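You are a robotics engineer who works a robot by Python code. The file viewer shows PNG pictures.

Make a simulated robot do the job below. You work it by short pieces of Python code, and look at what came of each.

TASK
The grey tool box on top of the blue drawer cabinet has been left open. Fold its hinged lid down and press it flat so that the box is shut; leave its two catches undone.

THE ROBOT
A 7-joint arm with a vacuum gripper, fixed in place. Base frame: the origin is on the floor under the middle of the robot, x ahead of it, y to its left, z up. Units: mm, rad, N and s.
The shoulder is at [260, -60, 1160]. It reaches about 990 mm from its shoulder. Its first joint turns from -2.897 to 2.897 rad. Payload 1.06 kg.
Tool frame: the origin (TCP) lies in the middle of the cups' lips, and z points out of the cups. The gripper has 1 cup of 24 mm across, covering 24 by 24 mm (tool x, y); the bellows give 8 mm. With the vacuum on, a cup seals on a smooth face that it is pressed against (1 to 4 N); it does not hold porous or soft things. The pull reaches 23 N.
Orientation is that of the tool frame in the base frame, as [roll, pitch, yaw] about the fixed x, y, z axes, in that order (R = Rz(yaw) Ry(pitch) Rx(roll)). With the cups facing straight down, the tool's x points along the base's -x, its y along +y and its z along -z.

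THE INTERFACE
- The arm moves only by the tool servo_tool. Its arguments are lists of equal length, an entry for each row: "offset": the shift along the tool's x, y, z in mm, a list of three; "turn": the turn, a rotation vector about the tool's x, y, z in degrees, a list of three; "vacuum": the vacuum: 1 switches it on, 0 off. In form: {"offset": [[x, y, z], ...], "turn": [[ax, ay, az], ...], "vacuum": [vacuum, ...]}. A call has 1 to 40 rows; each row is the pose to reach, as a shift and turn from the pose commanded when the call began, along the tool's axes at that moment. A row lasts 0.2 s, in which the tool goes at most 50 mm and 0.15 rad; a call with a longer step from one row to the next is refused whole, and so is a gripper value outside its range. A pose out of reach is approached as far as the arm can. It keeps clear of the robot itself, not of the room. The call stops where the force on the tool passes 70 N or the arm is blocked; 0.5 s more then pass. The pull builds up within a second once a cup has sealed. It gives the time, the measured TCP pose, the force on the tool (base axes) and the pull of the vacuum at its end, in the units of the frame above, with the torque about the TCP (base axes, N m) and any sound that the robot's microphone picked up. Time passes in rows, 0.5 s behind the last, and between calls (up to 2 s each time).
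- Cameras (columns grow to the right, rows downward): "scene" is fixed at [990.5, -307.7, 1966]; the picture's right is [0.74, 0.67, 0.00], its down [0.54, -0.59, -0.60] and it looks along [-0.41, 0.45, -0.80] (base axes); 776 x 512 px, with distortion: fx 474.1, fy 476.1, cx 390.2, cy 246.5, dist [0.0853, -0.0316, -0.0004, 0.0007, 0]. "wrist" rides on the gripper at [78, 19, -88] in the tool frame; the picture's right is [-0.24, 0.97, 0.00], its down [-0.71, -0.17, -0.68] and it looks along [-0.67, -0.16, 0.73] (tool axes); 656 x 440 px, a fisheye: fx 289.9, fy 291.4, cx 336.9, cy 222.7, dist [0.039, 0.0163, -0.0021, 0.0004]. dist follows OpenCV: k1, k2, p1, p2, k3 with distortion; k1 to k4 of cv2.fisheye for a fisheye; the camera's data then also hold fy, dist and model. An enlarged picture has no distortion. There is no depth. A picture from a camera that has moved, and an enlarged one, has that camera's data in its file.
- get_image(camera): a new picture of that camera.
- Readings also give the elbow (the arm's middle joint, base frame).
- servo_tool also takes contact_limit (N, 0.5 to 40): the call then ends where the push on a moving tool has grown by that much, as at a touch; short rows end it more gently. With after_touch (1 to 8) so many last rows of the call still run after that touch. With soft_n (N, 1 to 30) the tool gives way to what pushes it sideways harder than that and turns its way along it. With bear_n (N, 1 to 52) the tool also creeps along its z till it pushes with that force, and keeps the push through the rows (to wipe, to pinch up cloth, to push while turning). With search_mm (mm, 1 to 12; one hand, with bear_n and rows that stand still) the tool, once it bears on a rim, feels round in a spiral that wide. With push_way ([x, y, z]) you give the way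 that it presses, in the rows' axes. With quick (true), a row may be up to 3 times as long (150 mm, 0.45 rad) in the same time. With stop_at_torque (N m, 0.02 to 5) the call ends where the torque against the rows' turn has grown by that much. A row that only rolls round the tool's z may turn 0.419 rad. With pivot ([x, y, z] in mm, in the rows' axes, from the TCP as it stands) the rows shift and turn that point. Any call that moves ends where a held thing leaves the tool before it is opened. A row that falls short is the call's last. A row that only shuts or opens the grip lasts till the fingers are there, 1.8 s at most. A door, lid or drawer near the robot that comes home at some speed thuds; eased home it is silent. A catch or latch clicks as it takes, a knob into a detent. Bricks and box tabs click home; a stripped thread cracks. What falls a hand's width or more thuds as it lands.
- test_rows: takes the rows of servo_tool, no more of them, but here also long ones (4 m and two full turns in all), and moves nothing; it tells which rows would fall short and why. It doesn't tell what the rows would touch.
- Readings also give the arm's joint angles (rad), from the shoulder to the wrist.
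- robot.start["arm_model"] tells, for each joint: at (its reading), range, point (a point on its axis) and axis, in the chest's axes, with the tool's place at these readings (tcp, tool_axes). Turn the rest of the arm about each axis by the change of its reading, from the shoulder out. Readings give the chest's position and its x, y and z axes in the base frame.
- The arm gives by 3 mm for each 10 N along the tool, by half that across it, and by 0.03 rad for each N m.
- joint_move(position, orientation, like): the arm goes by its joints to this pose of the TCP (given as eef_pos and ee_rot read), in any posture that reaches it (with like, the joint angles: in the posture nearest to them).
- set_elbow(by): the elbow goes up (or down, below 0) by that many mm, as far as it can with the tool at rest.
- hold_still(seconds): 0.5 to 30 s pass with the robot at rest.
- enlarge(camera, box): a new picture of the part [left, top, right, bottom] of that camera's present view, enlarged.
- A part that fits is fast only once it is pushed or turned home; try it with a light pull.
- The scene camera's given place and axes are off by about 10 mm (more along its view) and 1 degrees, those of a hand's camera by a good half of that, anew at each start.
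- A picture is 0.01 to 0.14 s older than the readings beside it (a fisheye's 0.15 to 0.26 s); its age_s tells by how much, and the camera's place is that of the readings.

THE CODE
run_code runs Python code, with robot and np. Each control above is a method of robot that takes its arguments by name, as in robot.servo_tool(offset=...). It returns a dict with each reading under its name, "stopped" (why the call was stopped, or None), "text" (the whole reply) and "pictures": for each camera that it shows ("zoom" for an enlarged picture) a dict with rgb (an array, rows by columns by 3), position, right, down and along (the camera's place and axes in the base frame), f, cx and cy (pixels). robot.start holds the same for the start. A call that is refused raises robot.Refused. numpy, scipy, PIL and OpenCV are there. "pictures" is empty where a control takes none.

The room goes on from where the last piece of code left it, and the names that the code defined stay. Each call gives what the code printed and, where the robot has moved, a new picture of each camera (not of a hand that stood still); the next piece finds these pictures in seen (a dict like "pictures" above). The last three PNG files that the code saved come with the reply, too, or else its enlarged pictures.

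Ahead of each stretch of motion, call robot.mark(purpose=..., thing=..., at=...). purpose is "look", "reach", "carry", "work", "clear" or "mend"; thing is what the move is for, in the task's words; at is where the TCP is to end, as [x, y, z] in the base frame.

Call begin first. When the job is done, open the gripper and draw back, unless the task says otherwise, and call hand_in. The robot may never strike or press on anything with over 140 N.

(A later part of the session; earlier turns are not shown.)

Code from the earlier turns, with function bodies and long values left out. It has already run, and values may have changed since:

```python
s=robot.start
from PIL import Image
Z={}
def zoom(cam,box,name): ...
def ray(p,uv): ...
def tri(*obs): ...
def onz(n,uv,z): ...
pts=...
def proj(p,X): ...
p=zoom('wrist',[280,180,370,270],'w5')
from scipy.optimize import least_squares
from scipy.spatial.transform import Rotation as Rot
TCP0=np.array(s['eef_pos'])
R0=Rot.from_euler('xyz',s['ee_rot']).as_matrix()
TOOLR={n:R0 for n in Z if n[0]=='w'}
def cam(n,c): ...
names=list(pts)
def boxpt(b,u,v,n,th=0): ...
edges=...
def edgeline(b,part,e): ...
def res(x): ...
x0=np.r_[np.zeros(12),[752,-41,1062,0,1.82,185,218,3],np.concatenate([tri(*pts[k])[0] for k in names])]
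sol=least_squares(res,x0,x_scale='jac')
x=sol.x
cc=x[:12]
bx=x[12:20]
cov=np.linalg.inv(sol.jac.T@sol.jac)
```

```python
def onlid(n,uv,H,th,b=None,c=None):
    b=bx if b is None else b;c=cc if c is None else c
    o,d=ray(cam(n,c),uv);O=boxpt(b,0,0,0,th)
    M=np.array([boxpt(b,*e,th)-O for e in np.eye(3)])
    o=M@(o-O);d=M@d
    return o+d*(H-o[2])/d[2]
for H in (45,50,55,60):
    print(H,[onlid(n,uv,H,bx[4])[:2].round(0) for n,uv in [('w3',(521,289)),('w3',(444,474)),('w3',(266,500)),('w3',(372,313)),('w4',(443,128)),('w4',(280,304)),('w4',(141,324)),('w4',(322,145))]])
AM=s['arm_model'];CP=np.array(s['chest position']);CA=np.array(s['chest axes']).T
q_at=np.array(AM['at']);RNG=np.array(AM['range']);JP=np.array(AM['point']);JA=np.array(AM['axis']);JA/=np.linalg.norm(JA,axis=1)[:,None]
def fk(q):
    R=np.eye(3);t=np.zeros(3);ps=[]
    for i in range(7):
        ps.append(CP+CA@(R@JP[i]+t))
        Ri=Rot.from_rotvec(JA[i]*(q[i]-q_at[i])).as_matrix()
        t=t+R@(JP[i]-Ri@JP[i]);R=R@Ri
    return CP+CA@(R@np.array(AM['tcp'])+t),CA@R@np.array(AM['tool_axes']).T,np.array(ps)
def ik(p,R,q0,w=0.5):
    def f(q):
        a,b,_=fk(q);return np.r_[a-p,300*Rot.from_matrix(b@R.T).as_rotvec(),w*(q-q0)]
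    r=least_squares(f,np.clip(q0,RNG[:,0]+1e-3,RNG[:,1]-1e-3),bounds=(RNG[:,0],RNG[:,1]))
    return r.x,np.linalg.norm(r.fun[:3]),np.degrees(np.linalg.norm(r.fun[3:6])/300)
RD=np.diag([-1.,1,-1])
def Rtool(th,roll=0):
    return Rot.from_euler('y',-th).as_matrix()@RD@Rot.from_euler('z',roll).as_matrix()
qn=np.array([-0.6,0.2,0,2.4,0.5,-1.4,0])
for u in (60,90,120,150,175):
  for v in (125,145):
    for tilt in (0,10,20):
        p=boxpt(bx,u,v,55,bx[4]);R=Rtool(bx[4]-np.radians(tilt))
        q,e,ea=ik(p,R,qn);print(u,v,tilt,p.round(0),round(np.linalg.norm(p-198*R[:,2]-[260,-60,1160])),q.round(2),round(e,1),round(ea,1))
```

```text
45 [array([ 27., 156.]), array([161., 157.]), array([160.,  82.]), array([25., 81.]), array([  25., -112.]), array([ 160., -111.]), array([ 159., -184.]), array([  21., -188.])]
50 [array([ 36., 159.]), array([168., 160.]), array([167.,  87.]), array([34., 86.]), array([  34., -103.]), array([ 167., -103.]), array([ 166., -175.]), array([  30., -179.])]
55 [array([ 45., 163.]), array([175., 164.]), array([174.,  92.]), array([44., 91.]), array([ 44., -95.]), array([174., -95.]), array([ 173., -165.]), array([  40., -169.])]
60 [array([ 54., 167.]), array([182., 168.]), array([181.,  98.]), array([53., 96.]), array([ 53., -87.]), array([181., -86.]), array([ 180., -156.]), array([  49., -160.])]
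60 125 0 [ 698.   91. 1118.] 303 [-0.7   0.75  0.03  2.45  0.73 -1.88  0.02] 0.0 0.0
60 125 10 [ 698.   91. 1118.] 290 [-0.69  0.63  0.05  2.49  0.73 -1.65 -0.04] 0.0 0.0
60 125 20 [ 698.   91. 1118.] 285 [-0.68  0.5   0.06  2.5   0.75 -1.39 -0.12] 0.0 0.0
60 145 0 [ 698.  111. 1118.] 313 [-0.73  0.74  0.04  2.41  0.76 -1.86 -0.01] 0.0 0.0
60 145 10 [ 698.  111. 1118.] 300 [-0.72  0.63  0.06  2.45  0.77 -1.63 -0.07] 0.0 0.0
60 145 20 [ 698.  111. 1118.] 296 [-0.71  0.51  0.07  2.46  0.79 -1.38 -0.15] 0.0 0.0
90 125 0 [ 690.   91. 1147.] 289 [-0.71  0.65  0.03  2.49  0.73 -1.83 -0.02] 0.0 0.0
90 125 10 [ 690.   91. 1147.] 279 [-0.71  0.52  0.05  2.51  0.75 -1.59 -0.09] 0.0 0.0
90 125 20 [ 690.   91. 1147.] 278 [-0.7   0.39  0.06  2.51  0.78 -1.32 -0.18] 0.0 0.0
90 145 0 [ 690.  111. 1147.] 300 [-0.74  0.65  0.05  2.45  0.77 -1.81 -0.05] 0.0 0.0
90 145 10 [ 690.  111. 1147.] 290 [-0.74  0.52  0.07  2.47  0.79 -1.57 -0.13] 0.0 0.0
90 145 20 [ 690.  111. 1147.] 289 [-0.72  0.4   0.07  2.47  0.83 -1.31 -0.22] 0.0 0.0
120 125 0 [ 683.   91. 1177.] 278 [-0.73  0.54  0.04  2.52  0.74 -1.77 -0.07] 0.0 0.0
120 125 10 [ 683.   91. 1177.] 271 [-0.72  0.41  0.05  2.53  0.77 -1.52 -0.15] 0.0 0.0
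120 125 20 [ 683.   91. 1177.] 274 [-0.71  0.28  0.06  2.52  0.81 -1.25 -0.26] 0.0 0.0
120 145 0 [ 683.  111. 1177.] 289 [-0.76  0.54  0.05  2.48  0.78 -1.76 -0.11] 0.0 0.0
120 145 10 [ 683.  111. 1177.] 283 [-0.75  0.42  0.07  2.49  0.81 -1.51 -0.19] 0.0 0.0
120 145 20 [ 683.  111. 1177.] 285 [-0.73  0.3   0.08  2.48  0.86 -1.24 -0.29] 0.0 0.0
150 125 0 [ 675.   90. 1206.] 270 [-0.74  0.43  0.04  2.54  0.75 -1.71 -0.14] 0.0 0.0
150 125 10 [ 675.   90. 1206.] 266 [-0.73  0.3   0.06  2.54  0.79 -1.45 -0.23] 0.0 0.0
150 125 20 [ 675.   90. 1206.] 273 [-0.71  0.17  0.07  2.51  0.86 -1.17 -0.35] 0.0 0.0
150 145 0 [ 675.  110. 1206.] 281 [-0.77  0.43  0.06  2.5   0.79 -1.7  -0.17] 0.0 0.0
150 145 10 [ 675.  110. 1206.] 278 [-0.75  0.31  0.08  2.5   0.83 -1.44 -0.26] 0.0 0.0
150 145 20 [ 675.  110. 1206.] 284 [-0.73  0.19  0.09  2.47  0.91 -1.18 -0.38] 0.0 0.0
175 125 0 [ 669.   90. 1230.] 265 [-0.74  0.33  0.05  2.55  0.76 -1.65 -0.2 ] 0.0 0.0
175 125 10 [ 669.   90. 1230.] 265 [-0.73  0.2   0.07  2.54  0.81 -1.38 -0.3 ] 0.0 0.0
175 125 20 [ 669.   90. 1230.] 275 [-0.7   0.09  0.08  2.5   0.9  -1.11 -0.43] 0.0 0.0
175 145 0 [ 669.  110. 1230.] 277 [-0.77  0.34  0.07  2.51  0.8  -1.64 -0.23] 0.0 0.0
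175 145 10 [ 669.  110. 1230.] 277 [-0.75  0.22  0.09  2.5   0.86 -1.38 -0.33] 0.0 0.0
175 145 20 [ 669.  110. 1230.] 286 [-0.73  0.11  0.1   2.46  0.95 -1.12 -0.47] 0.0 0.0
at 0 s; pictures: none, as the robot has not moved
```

```python
from scipy.spatial.transform import Slerp
U,V,H=120.,138.,55.5
TH0=bx[4]
def rows(P,Rs,p0,r0):
    return dict(offset=[(r0.T@(p-p0)).tolist() for p in P],turn=[np.degrees(Rot.from_matrix(r0.T@R).as_rotvec()).tolist() for R in Rs])
def lidco(X,th,b=None):
    b=bx if b is None else b
    O=boxpt(b,0,0,0,th);M=np.array([boxpt(b,*e,th)-O for e in np.eye(3)]);return M@(X-O)
def approach(roll,N=26):
    R1=Rtool(TH0,roll);p1=boxpt(bx,U,V,H+25,TH0)
    sl=Slerp([0,1],Rot.from_matrix([R0,R1]))
    t=np.arange(1,N+1)/N;t=0.5-0.5*np.cos(np.pi*t)
    w0=TCP0-198*R0[:,2];w1=p1-198*R1[:,2];wm=(w0+w1)/2+np.array([5,10,0])
    Rs=sl(np.clip(t,0,1)).as_matrix()
    P=[(1-a)**2*w0+2*a*(1-a)*wm+a*a*w1+198*R[:,2] for a,R in zip(t,Rs)]
    return P,list(Rs)
for roll in (0,-30,-60):
    P,Rs=approach(np.radians(roll))
    ths=np.linspace(TH0,0,12)
    P2=P+[boxpt(bx,U,V,H-3,t) for t in ths];Rs2=Rs+[Rtool(t,np.radians(roll)) for t in ths]
    q=q_at.copy();print('roll',roll)
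    for i,(p,R) in enumerate(zip(P2,Rs2)):
        q,e,ea=ik(p,R,q)
        if i%3==1 or i==len(P2)-1: print(i,p.round(0),lidco(p,TH0).round(0),q.round(2),round(e,1),round(ea,1),fk(q)[2][3].round(0))
    print(robot.test_rows(**rows(P2,Rs2,TCP0,R0),vacuum=[0]*len(P2))['text'])
```

```text
roll 0
1 [ 369.  325. 1451.] [464. 360. 290.] [-1.41 -0.02  0.07  1.5  -0.03  1.66  1.47] 0.0 0.0 [ 262.  -28. 1573.]
4 [ 404.  310. 1413.] [420. 345. 265.] [-1.39 -0.07  0.06  1.68 -0.16  1.51  1.45] 0.0 0.0 [ 260.  -48. 1574.]
7 [ 462.  283. 1358.] [351. 318. 223.] [-1.35 -0.12  0.04  1.96 -0.4   1.25  1.5 ] 0.0 0.0 [ 256.  -70. 1574.]
10 [ 531.  248. 1300.] [278. 282. 171.] [-1.25 -0.15  0.01  2.29 -0.84  0.95  1.75] 0.0 0.0 [ 253.  -80. 1574.]
13 [ 592.  207. 1253.] [217. 242. 124.] [-1.11 -0.1  -0.09  2.56 -1.61  0.82  2.32] 0.0 0.0 [ 263.  -63. 1574.]
16 [ 633.  168. 1218.] [173. 202.  93.] [ 0.98 -0.37  1.57  2.57 -2.34  0.63  3.  ] 35.0 3.3 [ 209.   88. 1544.]
19 [ 652.  134. 1193.] [143. 169.  80.] [ 1.97 -0.3   2.57  2.57 -2.4   1.2   3.  ] 63.7 5.7 [ 339.   73. 1544.]
22 [ 658.  111. 1176.] [126. 146.  79.] [ 2.02 -0.36  2.57  2.57 -2.44  1.35  3.  ] 81.3 10.7 [ 356.   92. 1533.]
25 [ 658.  103. 1170.] [120. 138.  81.] [ 2.04 -0.39  2.57  2.57 -2.46  1.4   3.  ] 88.7 12.5 [ 363.   97. 1529.]
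28 [ 723.  104. 1198.] [131. 138.  11.] [ 2.2  -0.21  2.57  2.57 -2.68  1.04  3.  ] 21.4 5.1 [ 347.   23. 1556.]
31 [ 787.  104. 1203.] [120. 138. -53.] [ 2.34 -0.19  2.55  2.3  -2.72  0.31  2.95] 0.0 0.0 [ 353.    5. 1558.]
34 [ 847.  104. 1178.] [  80.  138. -104.] [ 2.33 -0.43  2.37  1.89 -2.64 -0.47  2.91] 0.0 0.0 [ 417.   65. 1523.]
37 [ 886.  104. 1127.] [  21.  138. -129.] [ 2.54 -0.76  2.4   1.43 -2.61 -1.16  2.93] 0.0 0.0 [ 526.   92. 1440.]
would fall short: row 15, 16, 17, 18, 19, 20, 21, 22, 23, 24, 25, 26, 27, 28, 29, 30, 31 (row 15: joint 4 at its end (1 is at the shoulder); short by 25.0 mm and 0.105 rad; another posture of the arm reaches the last pose)
roll -30
1 [ 368.  324. 1451.] [464. 359. 290.] [-1.41 -0.02  0.07  1.5  -0.03  1.67  1.47] 0.0 0.0 [ 262.  -28. 1573.]
4 [ 403.  302. 1413.] [420. 337. 266.] [-1.39 -0.07  0.06  1.68 -0.16  1.55  1.42] 0.0 0.0 [ 260.  -48. 1574.]
7 [ 461.  266. 1358.] [352. 301. 224.] [-1.35 -0.12  0.03  1.96 -0.41  1.33  1.41] 0.0 0.0 [ 256.  -70. 1574.]
10 [ 529.  224. 1301.] [279. 258. 172.] [-1.27 -0.15 -0.    2.28 -0.81  1.08  1.55] 0.0 0.0 [ 254.  -80. 1574.]
13 [ 591.  182. 1254.] [218. 217. 125.] [-1.15 -0.1  -0.1   2.56 -1.48  0.94  1.95] 0.0 0.0 [ 263.  -63. 1574.]
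16 [ 632.  148. 1219.] [174. 183.  93.] [-2.21  0.7  -1.82  2.57 -2.65  0.34  3.  ] 22.9 2.5 [ 137.  171. 1481.]
19 [ 652.  123. 1193.] [144. 158.  81.] [-1.83  0.69 -1.44  2.57 -2.58  0.82  3.  ] 57.7 4.2 [ 231.  207. 1476.]
22 [ 658.  108. 1176.] [126. 143.  79.] [-1.38  0.69 -0.96  2.57 -2.5   1.34  3.  ] 72.8 3.0 [ 344.  209. 1464.]
25 [ 658.  103. 1170.] [120. 138.  81.] [ 0.04  0.72  0.52  2.57 -2.86  2.01  2.31] 60.8 0.6 [ 559.  -53. 1447.]
28 [ 723.  104. 1198.] [131. 138.  11.] [ 0.61  1.17  1.36  2.57 -2.86  1.83  1.54] 8.2 0.6 [ 596. -249. 1312.]
31 [ 787.  104. 1203.] [120. 138. -53.] [ 0.69  1.22  1.68  2.37 -2.23  1.56  1.25] 0.0 0.0 [ 583. -275. 1306.]
34 [ 847.  104. 1178.] [  80.  138. -104.] [ 0.59  1.28  1.77  1.99 -1.72  1.56  0.91] 0.0 0.0 [ 609. -245. 1286.]
37 [ 886.  104. 1127.] [  21.  138. -129.] [ 0.41  1.37  1.75  1.53 -1.37  1.76  0.64] 0.0 0.0 [ 646. -184. 1249.]
would fall short: row 15, 16, 17, 18, 19, 20, 21, 22, 23, 24, 25, 26, 27, 28, 29, 30, 31 (row 15: joint 4 at its end (1 is at the shoulder); short by 25.0 mm and 0.105 rad; another posture of the arm reaches the last pose)
roll -60
1 [ 368.  323. 1451.] [464. 357. 291.] [-1.41 -0.02  0.07  1.5  -0.02  1.67  1.46] 0.0 0.0 [ 262.  -28. 1573.]
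4 [ 401.  295. 1414.] [420. 329. 268.] [-1.39 -0.07  0.06  1.68 -0.15  1.59  1.38] 0.0 0.0 [ 260.  -48. 1574.]
7 [ 457.  250. 1359.] [353. 284. 228.] [-1.36 -0.12  0.03  1.96 -0.39  1.42  1.31] 0.0 0.0 [ 257.  -70. 1574.]
10 [ 525.  200. 1303.] [282. 234. 176.] [-1.29 -0.15 -0.01  2.28 -0.78  1.21  1.35] 0.0 0.0 [ 255.  -80. 1574.]
13 [ 587.  157. 1257.] [222. 192. 127.] [-1.18 -0.1  -0.11  2.56 -1.37  1.06  1.6 ] 0.0 0.0 [ 263.  -63. 1574.]
16 [ 630.  128. 1223.] [178. 163.  94.] [ 0.36  0.85  1.55  2.57 -2.02  2.01  1.57] 41.4 4.0 [ 565. -131. 1431.]
19 [ 651.  113. 1196.] [147. 147.  81.] [ 0.33  0.88  1.13  2.57 -2.62  2.01  1.51] 61.4 1.6 [ 584. -134. 1408.]
22 [ 657.  105. 1177.] [127. 140.  79.] [ 0.21  0.79  0.76  2.57 -2.86  2.01  1.64] 60.5 0.5 [ 573.  -97. 1429.]
25 [ 658.  103. 1170.] [120. 138.  81.] [ 0.04  0.72  0.52  2.57 -2.86  2.01  1.78] 60.8 0.6 [ 559.  -53. 1447.]
28 [ 723.  104. 1198.] [131. 138.  11.] [ 0.61  1.17  1.36  2.57 -2.86  1.83  1.01] 8.2 0.6 [ 596. -249. 1312.]
31 [ 787.  104. 1203.] [120. 138. -53.] [ 0.69  1.22  1.68  2.37 -2.23  1.56  0.72] 0.0 0.0 [ 583. -275. 1306.]
34 [ 847.  104. 1178.] [  80.  138. -104.] [ 0.59  1.28  1.77  1.99 -1.72  1.56  0.39] 0.0 0.0 [ 609. -245. 1286.]
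37 [ 886.  104. 1127.] [  21.  138. -129.] [ 0.41  1.37  1.75  1.53 -1.37  1.76  0.12] 0.0 0.0 [ 646. -184. 1249.]
would fall short: row 15, 16, 17, 18, 19, 20, 21, 22, 23, 24, 25, 26, 27, 28, 29, 30, 31, 32, 33, 34 (row 15: joint 4 at its end (1 is at the shoulder); short by 24.0 mm and 0.122 rad; another posture of the arm reaches the last pose)
at 0 s; pictures: scene, wrist
```

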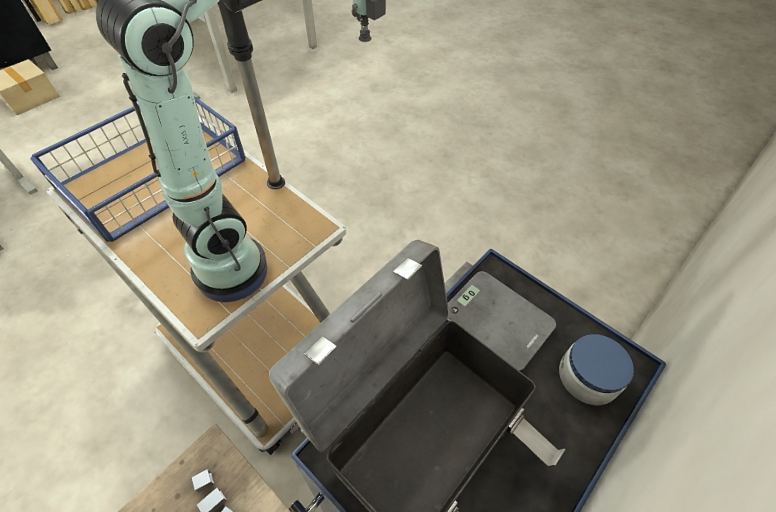

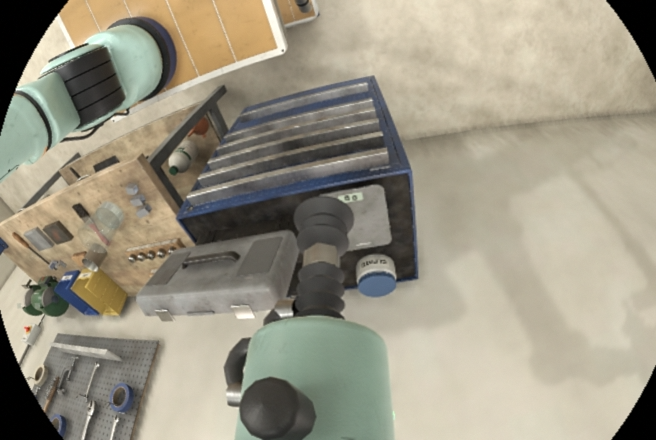

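```python
ROLL=np.radians(90)
p1=boxpt(bx,U,V,H+25,TH0);R1=Rtool(TH0,ROLL)
for qn in ([-0.75,0.55,0.05,2.5,0.78,-1.76,1.48],[-1.1,0.55,-0.3,2.5,0.78,-1.76,1.48],[-1.4,0.6,-0.5,2.5,0.78,-1.76,1.48]):
    q1,e,ea=ik(p1,R1,np.array(qn));print('goal',q1.round(2),round(e,1),round(ea,1))
    ts=np.arange(1,23)/22
    F=[fk(q_at+(q1-q_at)*t) for t in ts]
    for f in F[1::2]: print('  ',f[0].round(0),lidco(f[0],TH0).round(0),f[1][:,2].round(2),f[2][3].round(0))
    ths=np.linspace(TH0,0,16)
    P2=[f[0] for f in F]+[boxpt(bx,U,V,H-3,t) for t in ths];Rs2=[f[1] for f in F]+[Rtool(t,ROLL) for t in ths]
    q=q1
    for i,(p,R) in enumerate(zip(P2[22:],Rs2[22:])):
        q,e,ea=ik(p,R,q)
        if i%3==0:print('   arc',p.round(0),q.round(2),round(e,1),fk(q)[2][3].round(0))
    r=robot.test_rows(**rows(P2,Rs2,TCP0,R0),vacuum=[0]*len(P2));print({k:v for k,v in r.items() if k!='pictures'})
```

```text
goal [-0.78  0.56  0.07  2.54  0.82 -1.82  1.51] 0.0 0.0
   [ 380.  385. 1399.] [411. 420. 292.] [-0.05  0.18 -0.98] [ 269.   -4. 1570.]
   [ 405.  431. 1345.] [353. 466. 281.] [-0.07  0.36 -0.93] [ 278.   15. 1567.]
   [ 439.  463. 1297.] [298. 497. 260.] [-0.02  0.52 -0.85] [ 289.   34. 1562.]
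   [ 483.  477. 1254.] [245. 512. 229.] [ 0.08  0.65 -0.76] [ 303.   52. 1557.]
   [ 533.  472. 1216.] [196. 506. 190.] [ 0.24  0.72 -0.65] [ 318.   67. 1550.]
   [ 584.  444. 1184.] [152. 479. 148.] [ 0.43  0.72 -0.54] [ 335.   81. 1542.]
   [ 631.  395. 1159.] [116. 430. 109.] [ 0.63  0.65 -0.42] [ 353.   94. 1533.]
   [ 666.  329. 1144.] [ 93. 364.  80.] [ 0.81  0.51 -0.28] [ 373.  104. 1524.]
   [ 683.  252. 1140.] [ 85. 287.  64.] [ 0.93  0.33 -0.13] [ 394.  111. 1513.]
   [ 681.  174. 1149.] [ 94. 208.  64.] [0.99 0.15 0.05] [ 416.  117. 1501.]
   [ 658.  103. 1170.] [120. 138.  80.] [ 0.97 -0.    0.25] [ 438.  120. 1488.]
   arc [ 685.  104. 1177.] [-0.75  0.54  0.04  2.49  0.76 -1.76  1.47] 0.0 [ 440.  109. 1493.]
   arc [ 727.  104. 1199.] [-0.68  0.26  0.02  2.38  0.8  -1.09  1.22] 0.0 [ 373.   32. 1548.]
   arc [ 775.  104. 1205.] [-0.6   0.19 -0.09  2.11  1.19 -0.48  0.69] 0.0 [ 359.    4. 1557.]
   arc [ 821.  104. 1193.] [-0.01  0.3   0.29  1.86  2.37 -0.37 -0.67] 0.0 [ 418.  -47. 1543.]
   arc [ 860.  104. 1166.] [ 0.14  0.53  0.46  1.58  2.69 -0.76 -1.06] 0.0 [ 499.  -76. 1498.]
   arc [ 886.  104. 1127.] [ 0.1   0.78  0.44  1.25  2.81 -1.18 -1.21] 0.0 [ 575.  -73. 1429.]
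{'stopped': None, 'text': 'every row is in reach', 'every row is in reach': ''}
goal [-1.05  0.6  -0.23  2.53  0.87 -1.71  1.64] 0.0 0.0
   [ 380.  384. 1397.] [410. 418. 293.] [-0.06  0.17 -0.98] [ 269.   -3. 1570.]
   [ 405.  429. 1341.] [349. 463. 283.] [-0.07  0.33 -0.94] [ 277.   19. 1566.]
   [ 438.  459. 1289.] [290. 494. 263.] [-0.03  0.49 -0.87] [ 287.   40. 1561.]
   [ 481.  473. 1242.] [234. 507. 234.] [ 0.07  0.61 -0.79] [ 297.   60. 1555.]
   [ 530.  466. 1201.] [182. 501. 196.] [ 0.23  0.68 -0.7 ] [ 309.   79. 1547.]
   [ 582.  438. 1166.] [135. 473. 155.] [ 0.43  0.68 -0.6 ] [ 322.   97. 1539.]
   [ 629.  389. 1141.] [ 99. 424. 116.] [ 0.63  0.61 -0.48] [ 336.  113. 1529.]
   [ 664.  323. 1127.] [ 77. 358.  85.] [ 0.81  0.47 -0.34] [ 351.  129. 1518.]
   [ 683.  247. 1127.] [ 72. 281.  68.] [ 0.94  0.3  -0.17] [ 367.  142. 1506.]
   [ 681.  170. 1142.] [ 87. 205.  66.] [0.99 0.13 0.03] [ 383.  155. 1492.]
   [ 658.  103. 1170.] [120. 138.  80.] [ 0.97 -0.    0.25] [ 400.  166. 1478.]
   arc [ 685.  104. 1177.] [-1.02  0.58 -0.27  2.48  0.81 -1.66  1.61] 0.0 [ 406.  156. 1482.]
   arc [ 727.  104. 1199.] [-0.98  0.29 -0.32  2.38  0.79 -1.04  1.3 ] 0.0 [ 356.   62. 1544.]
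   arc [ 775.  104. 1205.] [-0.93  0.22 -0.45  2.11  1.16 -0.42  0.77] 0.0 [ 348.   29. 1555.]
   arc [ 821.  104. 1193.] [-0.15  0.28  0.11  1.88  2.49 -0.33 -0.77] 0.0 [ 411.  -32. 1545.]
   arc [ 860.  104. 1166.] [ 0.03  0.49  0.3   1.61  2.82 -0.72 -1.16] 0.0 [ 490.  -56. 1505.]
   arc [ 886.  104. 1127.] [ 0.06  0.76  0.38  1.26  2.86 -1.17 -1.24] 0.0 [ 572.  -64. 1433.]
{'stopped': None, 'text': 'every row is in reach', 'every row is in reach': ''}
goal [-1.22  0.66 -0.43  2.53  0.9  -1.62  1.73] 0.0 0.0
   [ 380.  383. 1394.] [407. 418. 293.] [-0.06  0.16 -0.99] [ 270.   -1. 1570.]
   [ 405.  427. 1335.] [343. 462. 284.] [-0.08  0.31 -0.95] [ 277.   23. 1565.]
   [ 438.  457. 1279.] [281. 492. 266.] [-0.04  0.46 -0.89] [ 285.   46. 1560.]
   [ 480.  470. 1229.] [221. 504. 238.] [ 0.06  0.57 -0.82] [ 294.   69. 1552.]
   [ 529.  462. 1184.] [166. 497. 202.] [ 0.22  0.64 -0.74] [ 304.   90. 1544.]
   [ 579.  433. 1147.] [118. 468. 162.] [ 0.42  0.64 -0.65] [ 314.  111. 1533.]
   [ 626.  384. 1122.] [ 81. 418. 123.] [ 0.63  0.56 -0.54] [ 325.  131. 1522.]
   [ 662.  318. 1110.] [ 61. 352.  91.] [ 0.81  0.43 -0.39] [ 336.  150. 1509.]
   [ 682.  242. 1115.] [ 61. 277.  72.] [ 0.94  0.27 -0.21] [ 348.  167. 1495.]
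   [ 680.  167. 1136.] [ 81. 202.  68.] [0.99 0.11 0.01] [ 360.  183. 1480.]
   [ 658.  103. 1170.] [120. 138.  80.] [ 0.97 -0.    0.25] [ 372.  198. 1464.]
   arc [ 685.  104. 1177.] [-1.19  0.64 -0.46  2.48  0.84 -1.58  1.7 ] 0.0 [ 380.  190. 1468.]
   arc [ 727.  104. 1199.] [-1.18  0.33 -0.54  2.38  0.77 -1.    1.38] 0.0 [ 342.   87. 1539.]
   arc [ 775.  104. 1205.] [-1.18  0.27 -0.74  2.11  1.11 -0.36  0.87] 0.0 [ 336.   57. 1550.]
   arc [ 821.  104. 1193.] [-0.22  0.28  0.02  1.89  2.56 -0.3  -0.83] 0.0 [ 408.  -26. 1546.]
   arc [ 860.  104. 1166.] [-0.01  0.48  0.24  1.62  2.86 -0.71 -1.19] 0.0 [ 486.  -49. 1507.]
   arc [ 886.  104. 1127.] [ 0.06  0.76  0.38  1.26  2.86 -1.17 -1.24] 0.0 [ 572.  -64. 1433.]
{'stopped': None, 'text': 'every row is in reach', 'every row is in reach': ''}
at 0 s; pictures: scene, wrist
```

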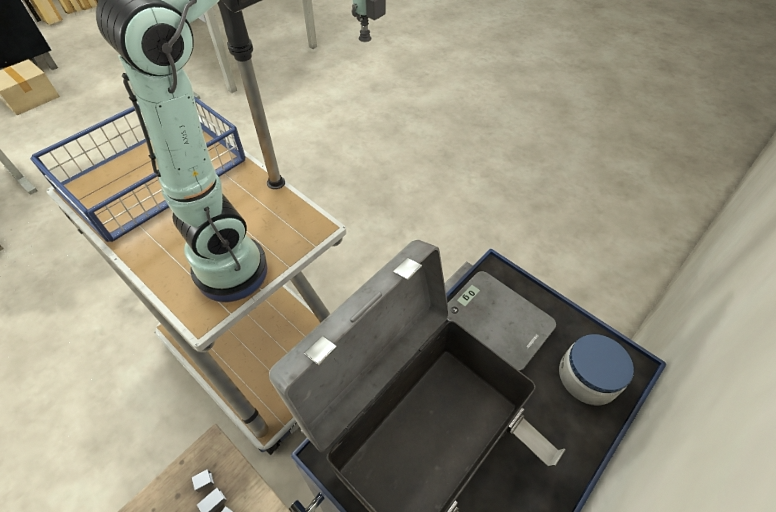

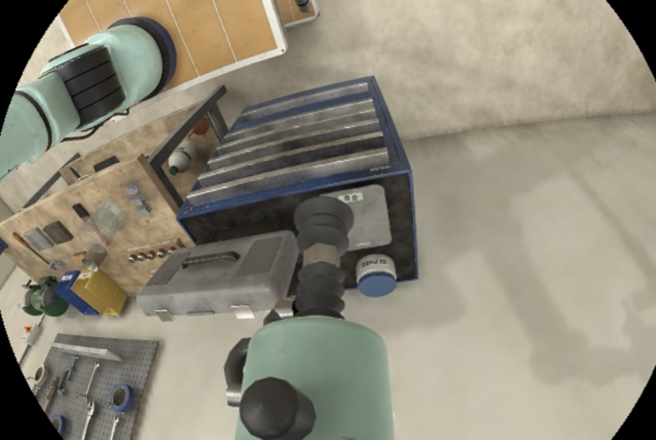

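```python
q1,e,ea=ik(p1,R1,np.array([-1.0,0.55,-0.2,2.5,0.78,-1.76,1.48]));print(q1)
def bez(c,t):
    t=np.asarray(t)[:,None];return (1-t)**3*q_at+3*t*(1-t)**2*c[:7]+3*t*t*(1-t)*c[7:]+t**3*q1
tt=np.linspace(0,1,21)
def cost(c):
    Q=bez(c,tt);F=[fk(q) for q in Q];P=np.array([f[0] for f in F])
    dr=[Rot.from_matrix(F[i][1].T@F[i+1][1]).as_rotvec() for i in range(20)]
    n=np.array([lidco(p,TH0)[2] for p in P]);d=np.linalg.norm(P-p1,axis=1)
    return np.r_[np.diff(P,axis=0).ravel(),60*np.diff(Q,axis=0).ravel(),120*np.ravel(dr),
       1500*np.maximum(Q[:,3]-2.535,0),3*np.maximum(H+25+np.minimum(0.2*d,25)-n,0)]
c0=np.r_[q_at+(q1-q_at)/3,q_at+2*(q1-q_at)/3]
cb=least_squares(cost,c0).x
td=np.linspace(0,1,201);Qd=bez(cb,td);Fd=[fk(q) for q in Qd]
ds=[max(np.linalg.norm(Fd[i+1][0]-Fd[i][0])/50,Rot.from_matrix(Fd[i][1].T@Fd[i+1][1]).magnitude()/0.15,np.abs(Qd[i+1]-Qd[i]).max()/0.22) for i in range(200)]
S=np.r_[0,np.cumsum(ds)];print(S[-1])
N=28;w=np.minimum(1,np.minimum(np.arange(1,N+1)/4,np.arange(N,0,-1)/6));ti=np.interp(np.cumsum(w)/w.sum()*S[-1],S,td)
Qa=bez(cb,ti);Fa=[fk(q) for q in Qa]
PA=[f[0] for f in Fa];RA=[f[1] for f in Fa];PA[-1]=p1;RA[-1]=R1
for q,f in list(zip(Qa,Fa))[1::2]: print(f[0].round(0),lidco(f[0],TH0).round(0),'cam',lidco(f[0]+f[1]@[78,25,-88],TH0).round(0),f[1][:,2].round(2),q.round(2),f[2][3].round(0),f[2][5].round(0))
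ths=np.linspace(TH0,0,11)
P2=PA+[boxpt(bx,U,V,H-3,t) for t in ths]+[boxpt(bx,U,V,H+150,0)];Rs2=RA+[Rtool(t,ROLL) for t in ths]+[Rtool(0,ROLL)]
print(robot.test_rows(**rows(P2,Rs2,TCP0,R0),vacuum=[0]*len(P2))['text'])
print('post',onz('s9',(360,466),962))
```

```text
[-0.974  0.584 -0.147  2.531  0.859 -1.743  1.601]
17.307356639730685
[ 375.  320. 1448.] [460. 355. 284.] cam [567. 375. 336.] [-0.01  0.08 -1.  ] [-1.35 -0.06  0.08  1.54  0.03  1.59  1.45] [ 260.  -44. 1574.] [ 377.  305. 1645.]
[ 400.  307. 1426.] [433. 341. 266.] cam [542. 348. 315.] [-0.01  0.26 -0.97] [-1.23 -0.16  0.09  1.7   0.09  1.35  1.39] [ 248.  -83. 1573.] [ 402.  255. 1617.]
[ 422.  295. 1401.] [403. 330. 251.] cam [512. 322. 301.] [ 0.03  0.45 -0.89] [-1.12 -0.25  0.11  1.88  0.18  1.07  1.31] [ 228. -116. 1569.] [ 417.  206. 1578.]
[ 443.  288. 1379.] [376. 322. 236.] cam [481. 303. 293.] [ 0.1   0.61 -0.79] [-1.03 -0.32  0.11  2.03  0.27  0.79  1.23] [ 208. -138. 1564.] [ 422.  167. 1534.]
[ 465.  280. 1358.] [351. 315. 220.] cam [448. 290. 286.] [ 0.22  0.72 -0.66] [-0.98 -0.36  0.11  2.18  0.37  0.51  1.15] [ 195. -149. 1559.] [ 422.  137. 1488.]
[ 492.  271. 1338.] [324. 305. 199.] cam [414. 282. 276.] [ 0.36  0.78 -0.52] [-0.95 -0.37  0.1   2.3   0.48  0.21  1.09] [ 191. -150. 1558.] [ 421.  117. 1441.]
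[ 521.  257. 1315.] [295. 292. 176.] cam [377. 278. 262.] [ 0.52  0.76 -0.4 ] [-0.95 -0.34  0.08  2.39  0.59 -0.08  1.04] [ 199. -140. 1562.] [ 419.  108. 1394.]
[ 553.  239. 1289.] [261. 273. 153.] cam [339. 276. 244.] [ 0.68  0.67 -0.31] [-0.98 -0.26  0.05  2.46  0.69 -0.37  1.02] [ 219. -117. 1568.] [ 418.  107. 1351.]
[ 582.  217. 1260.] [227. 251. 131.] cam [299. 274. 225.] [ 0.82  0.52 -0.25] [-1.01 -0.15  0.02  2.51  0.77 -0.66  1.04] [ 247.  -79. 1573.] [ 421.  113. 1309.]
[ 608.  191. 1233.] [194. 225. 113.] cam [258. 269. 205.] [ 0.92  0.35 -0.17] [-1.03 -0.   -0.02  2.53  0.83 -0.93  1.11] [ 280.  -28. 1572.] [ 426.  121. 1267.]
[ 630.  161. 1209.] [165. 196.  98.] cam [217. 258. 186.] [ 0.98  0.18 -0.06] [-1.04  0.18 -0.06  2.54  0.87 -1.21  1.23] [ 318.   35. 1559.] [ 436.  126. 1221.]
[ 647.  132. 1189.] [141. 167.  86.] cam [180. 241. 173.] [0.99 0.05 0.09] [-1.02  0.37 -0.1   2.54  0.88 -1.48  1.39] [ 361.   99. 1529.] [ 450.  122. 1172.]
[ 655.  112. 1176.] [127. 147.  82.] cam [155. 224. 169.] [0.98 0.01 0.2 ] [-0.99  0.52 -0.13  2.53  0.87 -1.66  1.53] [ 395.  138. 1498.] [ 461.  111. 1136.]
[ 658.  103. 1170.] [120. 138.  80.] cam [145. 216. 168.] [ 0.97 -0.    0.25] [-0.97  0.58 -0.15  2.53  0.86 -1.74  1.6 ] [ 411.  153. 1482.] [ 467.  104. 1120.]
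every row is in reach
post [ 73.141 204.456 962.   ]
at 0 s; pictures: scene, wrist
```

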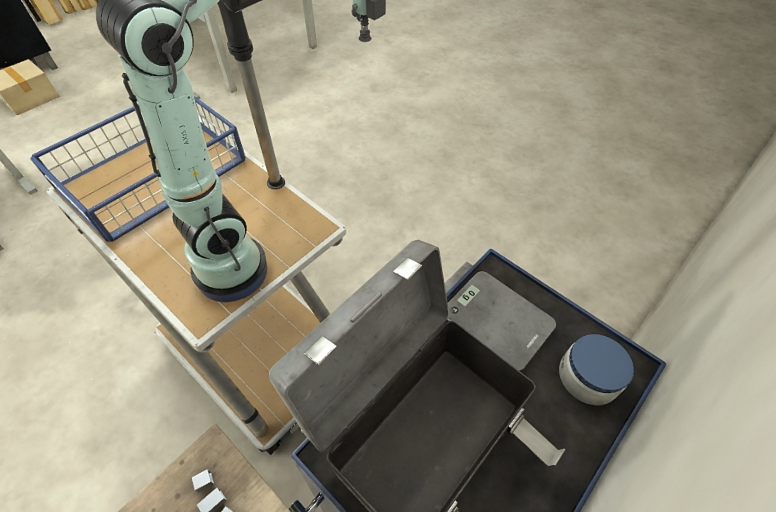

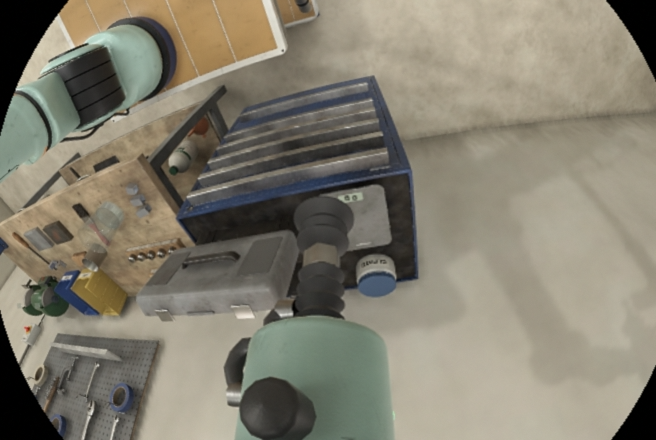

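```python
cmdP,cmdR=TCP0.copy(),R0.copy()
def go(P,Rs,vac,**k):
    global cmdP,cmdR
    vac=[vac]*len(P) if np.isscalar(vac) else vac
    r=robot.servo_tool(**rows(P,Rs,cmdP,cmdR),vacuum=vac,**k)
    print(r['text'])
    if r['stopped'] is None: cmdP,cmdR=np.array(P[-1]),np.array(Rs[-1])
    else: cmdP,cmdR=np.array(r['eef_pos']),Rot.from_euler('xyz',r['ee_rot']).as_matrix()
    return r
robot.mark(purpose='reach',thing='lid of the grey tool box',at=boxpt(bx,U,V,H,TH0).round(0).tolist())
r=go(PA,RA,0)
print(p1,Rot.from_matrix(R1.T@Rot.from_euler('xyz',r['ee_rot']).as_matrix()).as_rotvec())
```

```text
clock: 6.7
eef_pos: [659.4, 102.0, 1170.8]
ee_rot: [1.317, 0.0, 1.574]
contact_force: [-0.3, -0.1, -0.1]
ft_torque: [-0.03, 0.01, 0.01]
pull: 0.1
joint angles: [-0.497, 0.56, 0.386, 2.552, 0.761, -1.923, 1.375]
elbow: [473.1, 72.5, 1490.3]
joints allow a turn about the tool's z of: [1.745, -5.76]
chest position: [261.1, 0.5, 1158.2]
chest axes: [[1.0, 0.0, -0.001], [0.0, 1.0, -0.0002], [0.001, 0.0002, 1.0]]
[ 658.147  103.489 1170.09 ] [0.001 0.003 0.001]
at 7 s; pictures: scene, wrist
```

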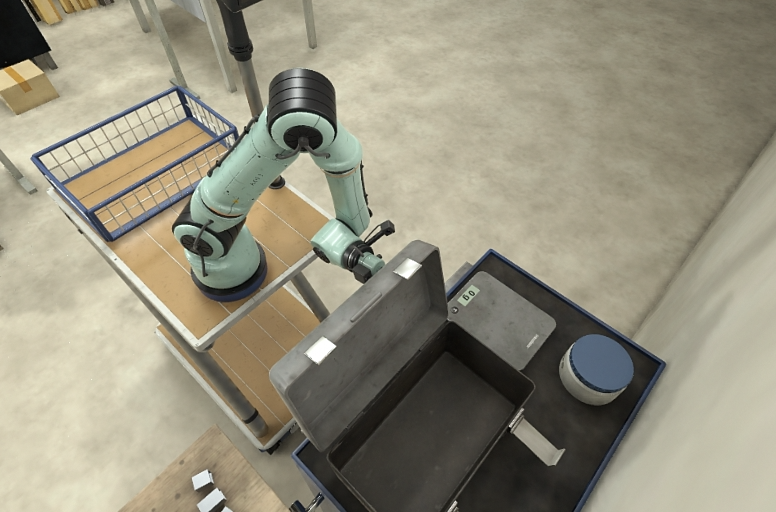

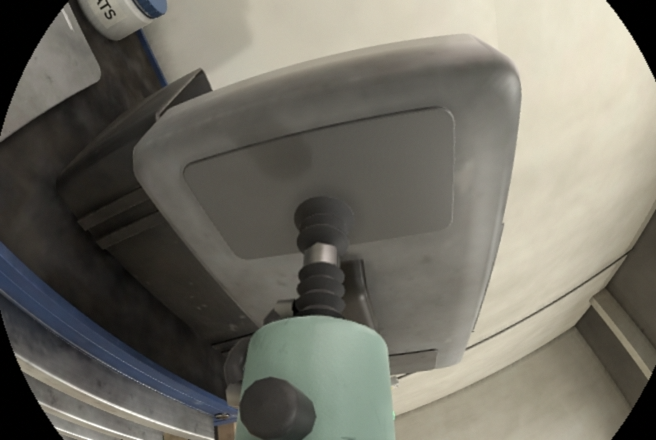

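```python
TCP1=np.array(r['eef_pos']);RM1=Rot.from_euler('xyz',r['ee_rot']).as_matrix();qnow=np.array(r['joint angles'])
from PIL import ImageDraw
def overlay(n,th,b=None,c=None,Hh=None):
    b=bx if b is None else b;c=cc if c is None else c;Hh=H if Hh is None else Hh
    im=Image.fromarray((255*(Z[n]['rgb']/255)**0.7).astype('uint8'));d=ImageDraw.Draw(im);C=cam(n,c)
    def ln(A,B,col):
        X=np.linspace(A,B,30);X=X[(X-C['position'])@C['along']>10]
        for u in proj(C,X): d.ellipse([u[0]-1,u[1]-1,u[0]+1,u[1]+1],fill=col)
    for part,col in((0,'red'),(1,'yellow')):
        bb=b.copy();bb[4]=th
        for e in 'LRFB': ln(*edgeline(bb,part,e),col)
    K=[boxpt(b,u,v,Hh,th) for u,v in((44,93),(175,93),(175,165),(44,165))]
    for i in range(4): ln(K[i],K[(i+1)%4],'cyan')
    im.save(n+'.png')
for n,box in(('wa',[160,80,480,290]),('wb',[40,50,260,270]),('wc',[190,290,500,440])):
    zoom('wrist',box,n);TOOLR[n]=RM1;overlay(n,TH0)
```

```text
wa {'position': array([ 568.8,  177.8, 1167.1]), 'right': array([-0.244, -0.235,  0.941]), 'down': array([-0.62 , -0.708, -0.338]), 'along': array([ 0.746, -0.666,  0.027]), 'f': 497.7, 'cx': 369.7, 'cy': 410.7, 'age_s': 0.207, 'rgb': (656, 656, 3)}
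wb {'position': array([ 568.8,  177.8, 1167.1]), 'right': array([-0.244, -0.235,  0.941]), 'down': array([-0.62 , -0.708, -0.338]), 'along': array([ 0.746, -0.666,  0.027]), 'f': 450.7, 'cx': 778.8, 'cy': 500.0, 'age_s': 0.207, 'rgb': (656, 656, 3)}
wc {'position': array([ 568.8,  177.8, 1167.1]), 'right': array([-0.244, -0.235,  0.941]), 'down': array([-0.62 , -0.708, -0.338]), 'along': array([ 0.746, -0.666,  0.027]), 'f': 462.3, 'cx': 307.0, 'cy': 42.4, 'age_s': 0.207, 'rgb': (656, 656, 3)}
at 7 s; pictures: wa.png, wb.png, wc.png
```

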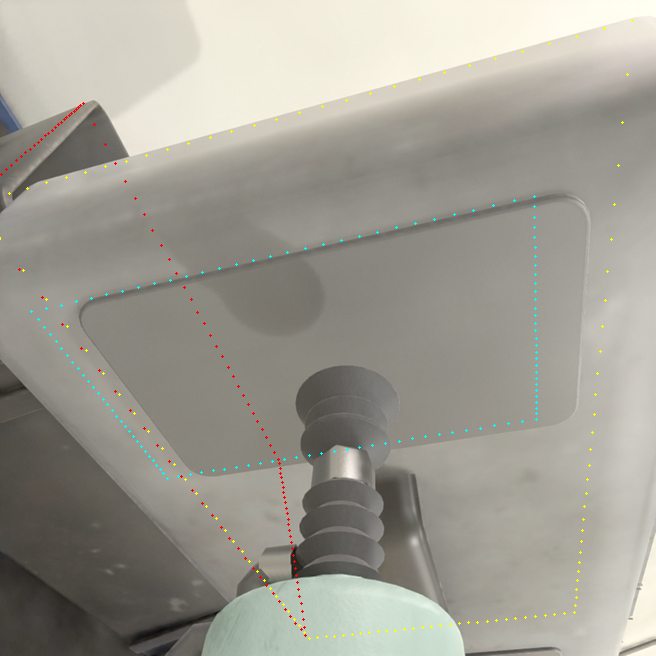

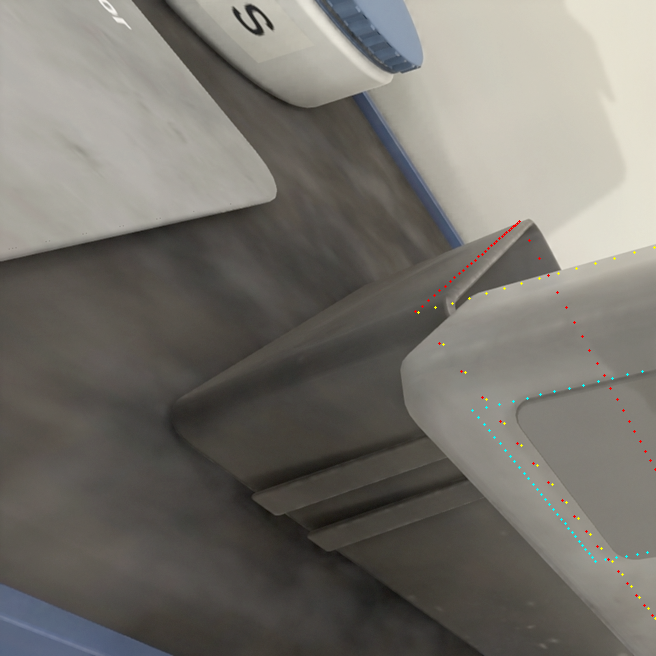

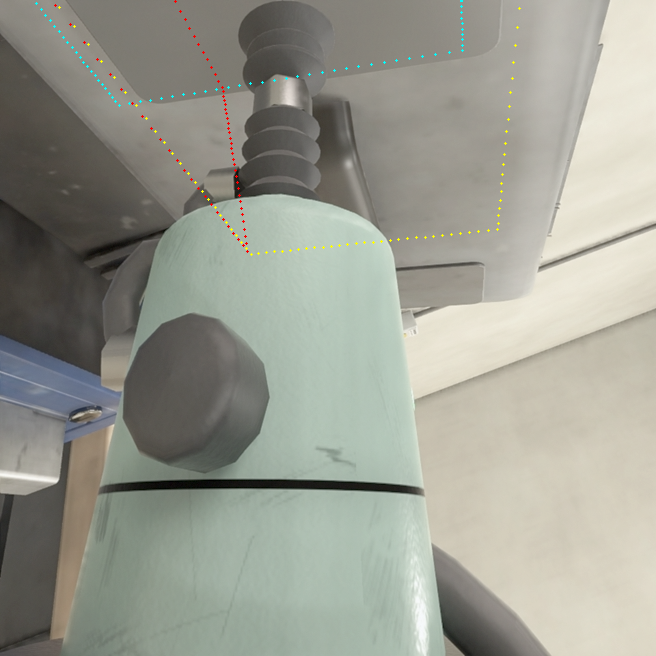

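```python
edges2=edges+[('wb',(455,290),0,'L'),('wb',(518,229),0,'L'),('wb',(510,286),1,'L'),('wb',(640,249),1,'L'),('wa',(200,139),1,'L'),('wa',(590,28),1,'L')]
pad=[('wa',(130,290),1,'o'),('wa',(520,204),1,'o'),('wa',(590,235),1,'f'),('wa',(579,400),1,'f'),('wa',(240,473),1,'i'),('wa',(540,427),1,'i'),('wa',(90,337),1,'b'),('wa',(175,457),1,'b'),
('wc',(420,267),-1,'i'),('wc',(470,263),-1,'i'),('wc',(484,285),-1,'f'),
('w3',(400,309),1,'b'),('w3',(495,293),1,'b'),('w3',(511,315),1,'o'),('w3',(453,452),1,'o'),('w3',(420,477),1,'f'),('w3',(290,496),1,'f'),('w3',(280,474),1,'i'),('w3',(358,335),1,'i'),
('w4',(350,141),-1,'b'),('w4',(420,131),-1,'b'),('w4',(425,149),-1,'i'),('w4',(295,289),-1,'i'),('w4',(260,307),-1,'f'),('w4',(170,320),-1,'f'),('w4',(165,299),-1,'o'),('w4',(300,166),-1,'o')]
pts['rib1']=[('w3',(557,189)),('wb',(252,496))];pts['rib2']=[('w3',(537,191)),('wb',(275,515))]
pts['rib3']=[('w3',(513,197)),('wb',(308,537))];pts['rib4']=[('w3',(493,199)),('wb',(326,551))]
names=list(pts)
def res2(x):
    c=x[:12];b=x[12:20];Hh,ub,uf,vi,vo=x[20:25];P=x[25:].reshape(-1,3);r=[]
    C={n:cam(n,c) for n in Z}
    r+=list(c[0:3]/10)+list(c[3:6]/0.014)+list(c[6:9]/5)+list(c[9:12]/0.009)
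    for X,k in zip(P,names):
        for n,uv in pts[k]:
            sg=0.003 if k[:3] in('cab','rib') else 0.0012
            r+=list((proj(C[n],X)[0]-uv)/C[n]['f']/sg/(3 if n=='wb' else 1))
    r+=list((proj(C['s5'],TCP0)[0]-(335,392))/6)
    r+=list((proj(C['w5'],TCP0)[0]-(324,270))/15)
    def le(n,uv,A,B):
        o,d=ray(C[n],uv);N=np.cross(A-o,B-o);r.append(N@d/np.linalg.norm(N)/(0.003 if n in('wa','wb','wc') else 0.0012))
    for n,uv,part,e in edges2: le(n,uv,*edgeline(b,part,e))
    for n,uv,sg,e in pad:
        a={'o':((ub,vo),(uf,vo)),'i':((ub,vi),(uf,vi)),'f':((uf,vi),(uf,vo)),'b':((ub,vi),(ub,vo))}[e]
        le(n,uv,*[boxpt(b,u,sg*v,Hh,b[4]) for u,v in a])
    G=dict(zip(names,P));ks=[k for k in names if k[0]=='k'];ey=Rot.from_euler('z',b[3]).apply([0,1,0])
    r.append((np.mean([G[k] for k in ks],0)-b[:3])@ey/0.7)
    for a,bb,sg in [('cartL','cartR',1),('ln1','ln2',1),('cab_FL','cab_FR',2),('cab_FL','cab_BL',2),('kR_out_top','kL_out_top',1),('kR_out_bot','kL_out_bot',1)]:
        r.append((G[a][2]-G[bb][2])/sg)
    r.append((G['cartL'][0]-G['cartR'][0])/1.5)
    return np.array(r)
x0=np.r_[cc,bx,[55,44,175,93,165],np.concatenate([tri(*pts[k])[0] for k in names])]
sol=least_squares(res2,x0,x_scale='jac',loss='soft_l1');x=sol.x;cc2=x[:12];bx2=x[12:20]
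print(sol.cost,cc2,bx2,np.degrees(bx2[4]),x[20:25])
cov=np.linalg.inv(sol.jac.T@sol.jac);print(np.sqrt(np.diag(cov))[:25])
print(sol.fun.round(1))
print('tcp in lid',lidco(TCP1,bx2[4],bx2))
for k,X in zip(names,x[25:].reshape(-1,3)):print(k,X.round(1))
for n in('wa','wb','s1'):overlay(n,bx2[4],bx2,cc2,x[20])
```

```text
15.275019390149469 [-12.628  17.309  -4.924   0.002  -0.012  -0.002   1.935   7.742  -0.756
   0.004  -0.006  -0.003] [ 759.239  -29.6   1086.254   -0.002    1.829  178.51   208.857    2.534] 104.77414965379091 [ 55.672  43.118 170.798  89.774 161.302]
[4.035 3.461 4.105 0.003 0.004 0.003 1.22  1.315 1.503 0.002 0.003 0.002
 1.921 1.466 2.189 0.003 0.006 0.87  1.263 0.65  1.028 1.868 2.42  0.656
 0.819]
[-1.3  1.7 -0.5  0.2 -0.9 -0.1  0.4  1.5 -0.2  0.4 -0.6 -0.3 -0.1  0.
  0.   0.1 -0.2  0.1  0.1  0.1 -0.3 -0.2  0.1  0.4  0.1 -0.  -0.1 -0.
  0.5  0.1 -0.3 -0.1 -0.3  0.   0.2  0.  -0.1  0.   0.   0.  -0.6  0.2
  0.5 -0.2 -0.2 -0.3  0.   0.2  0.4  0.2 -0.1 -0.3  0.1 -0.1 -0.1  0.
  0.1 -0.1 -0.1 -0.  -0.   0.   0.   0.  -0.1  0.   0.1  0.   0.1 -0.2
 -0.1 -0.1  0.6  0.3 -0.1  0.1 -1.2  0.2  0.3  0.  -0.  -0.3 -0.   0.1
  0.  -0.   0.   0.   0.1 -0.1  0.1  0.  -0.1  0.  -0.1 -0.1  0.3  0.
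  0.1  0.2  0.8  0.1  1.9  0.3 -0.6  0.   1.2  0.1  0.7 -0.  -0.3 -0.5
 -0.3 -0.   0.1 -0.1 -0.1 -0.   0.2 -0.2 -1.5  0.7 -0.1  0.7 -1.  -0.2
  0.1 -0.3  0.4 -0.1  0.3 -0.1  0.3 -0.8 -0.7  0.9  0.2  0.2  0.1  0.3
  0.7 -2.1 -0.5 -0.4  0.1  0.5  0.5 -0.1 -0.3 -0.5 -0.5 -1.4  0.1  0.8
 -0.2 -0.   0.1 -0.1 -0.  -0.5  0.7  0.2 -0.1  0.2 -0.2  0.  -0.1 -0.9
  0.5]
tcp in lid [107.277 131.401  75.231]
kR_out_top [ 684.6   90.3 1288.3]
kR_in_top [ 684.1   52.4 1287.1]
kR_out_bot [ 716.1   89.9 1296.3]
kR_in_bot [ 716.3   51.5 1296.3]
kL_in_top [ 684.4 -110.2 1287.8]
kL_out_top [ 684.5 -148.9 1288.4]
kL_in_bot [ 716.4 -110.8 1297.4]
kL_out_bot [ 715.9 -148.9 1297.2]
cab_FL [685.7 436.4 972.8]
cab_FR [ 686.6 -235.8  973.2]
cab_BL [1140.3  435.4  972.7]
disp1 [718.8 308.5 982.7]
disp2 [742.1 308.  982.6]
disp3 [718.3 248.7 982.9]
cartL [357.2 227.6 974.1]
cartR [ 356.4 -225.4  974.2]
ln1 [349.9 132.9 976.8]
ln2 [348.7  46.1 976.6]
rib1 [763.7 104.4 968.6]
rib2 [761.8  93.9 969.3]
rib3 [770.   74.9 961.1]
rib4 [768.7  64.6 961.5]
at 7 s; pictures: wa.png, wb.png, s1.png
```

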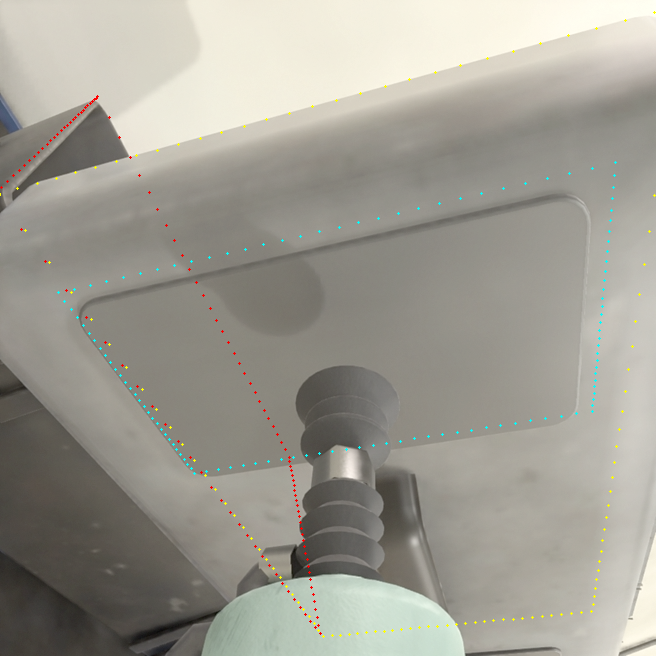

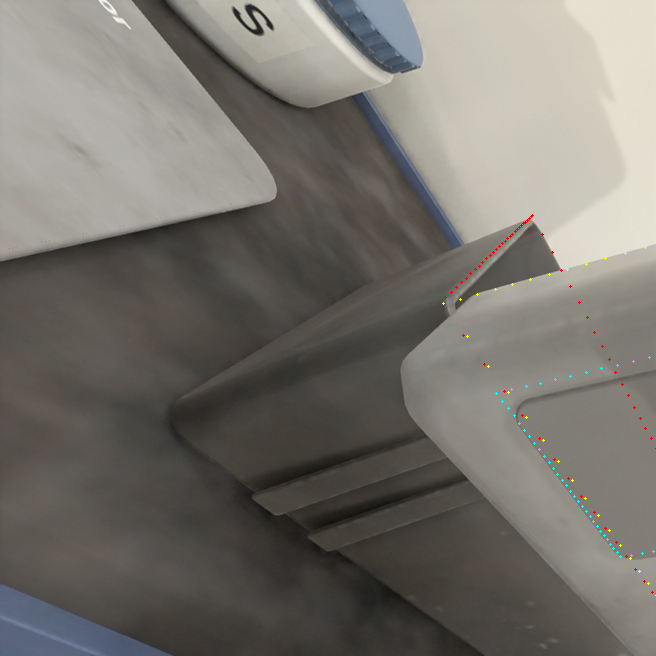

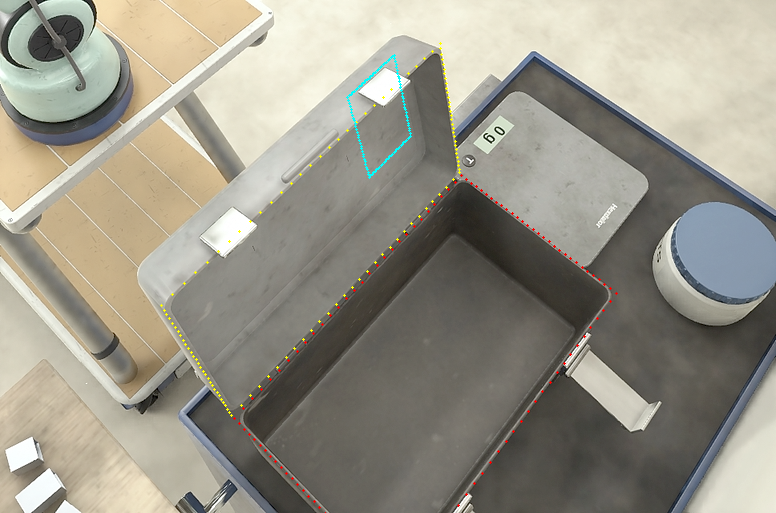

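```python
bx,cc,H=bx2.copy(),cc2.copy(),float(x[20]);TH0=bx[4]
print(lidco(cmdP,TH0))
U,V=116.,132.
P=[boxpt(bx,u,V,H+d,TH0) for u,d in((110,17),(113,13),(115,9),(116,6),(116,3),(116,1),(116,-1),(116,-2.5),(116,-4))]
Rs=[Rtool(TH0,ROLL)]*len(P)
ths=np.linspace(TH0,0,29)[1:]
P2=P+[boxpt(bx,U,V,H-4,t) for t in ths]+[boxpt(bx,U,V,H-12,0),boxpt(bx,U,V,H+150,0)];Rs2=Rs+[Rtool(t,ROLL) for t in ths]+[Rtool(0,ROLL)]*2
t=robot.test_rows(**rows(P2,Rs2,cmdP,cmdR),vacuum=[0]*len(P2))['text'];print(t)
if t.startswith('every'):
    r=go(P,Rs,[0,0,0]+[1]*6,contact_limit=5)
    print(r['stopped'],lidco(np.array(r['eef_pos']),TH0))
```

```text
[106.911 132.888  76.627]
every row is in reach
clock: 9.0
eef_pos: [678.0, 101.7, 1185.4]
ee_rot: [1.318, 0.001, 1.575]
contact_force: [1.2, -1.3, 0.0]
ft_torque: [-0.01, -0.06, 0.05]
pull: 22.6
joint angles: [-0.534, 0.508, 0.291, 2.519, 0.728, -1.826, 1.37]
elbow: [458.2, 71.1, 1504.6]
joints allow a turn about the tool's z of: [1.92, -6.109]
chest position: [260.8, 0.5, 1158.3]
chest axes: [[1.0, 0.0, -0.0007], [0.0, 1.0, -0.0002], [0.0007, 0.0002, 1.0]]
stopped in row 9: the force on the tool changed by as much as was asked; the commanded pose now lies on the row's line, as far along as the tool got
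stopped in row 9: the force on the tool changed by as much as was asked; the commanded pose now lies on the row's line, as far along as the tool got [116.651 131.138  53.523]
at 9 s; pictures: scene, wrist
```

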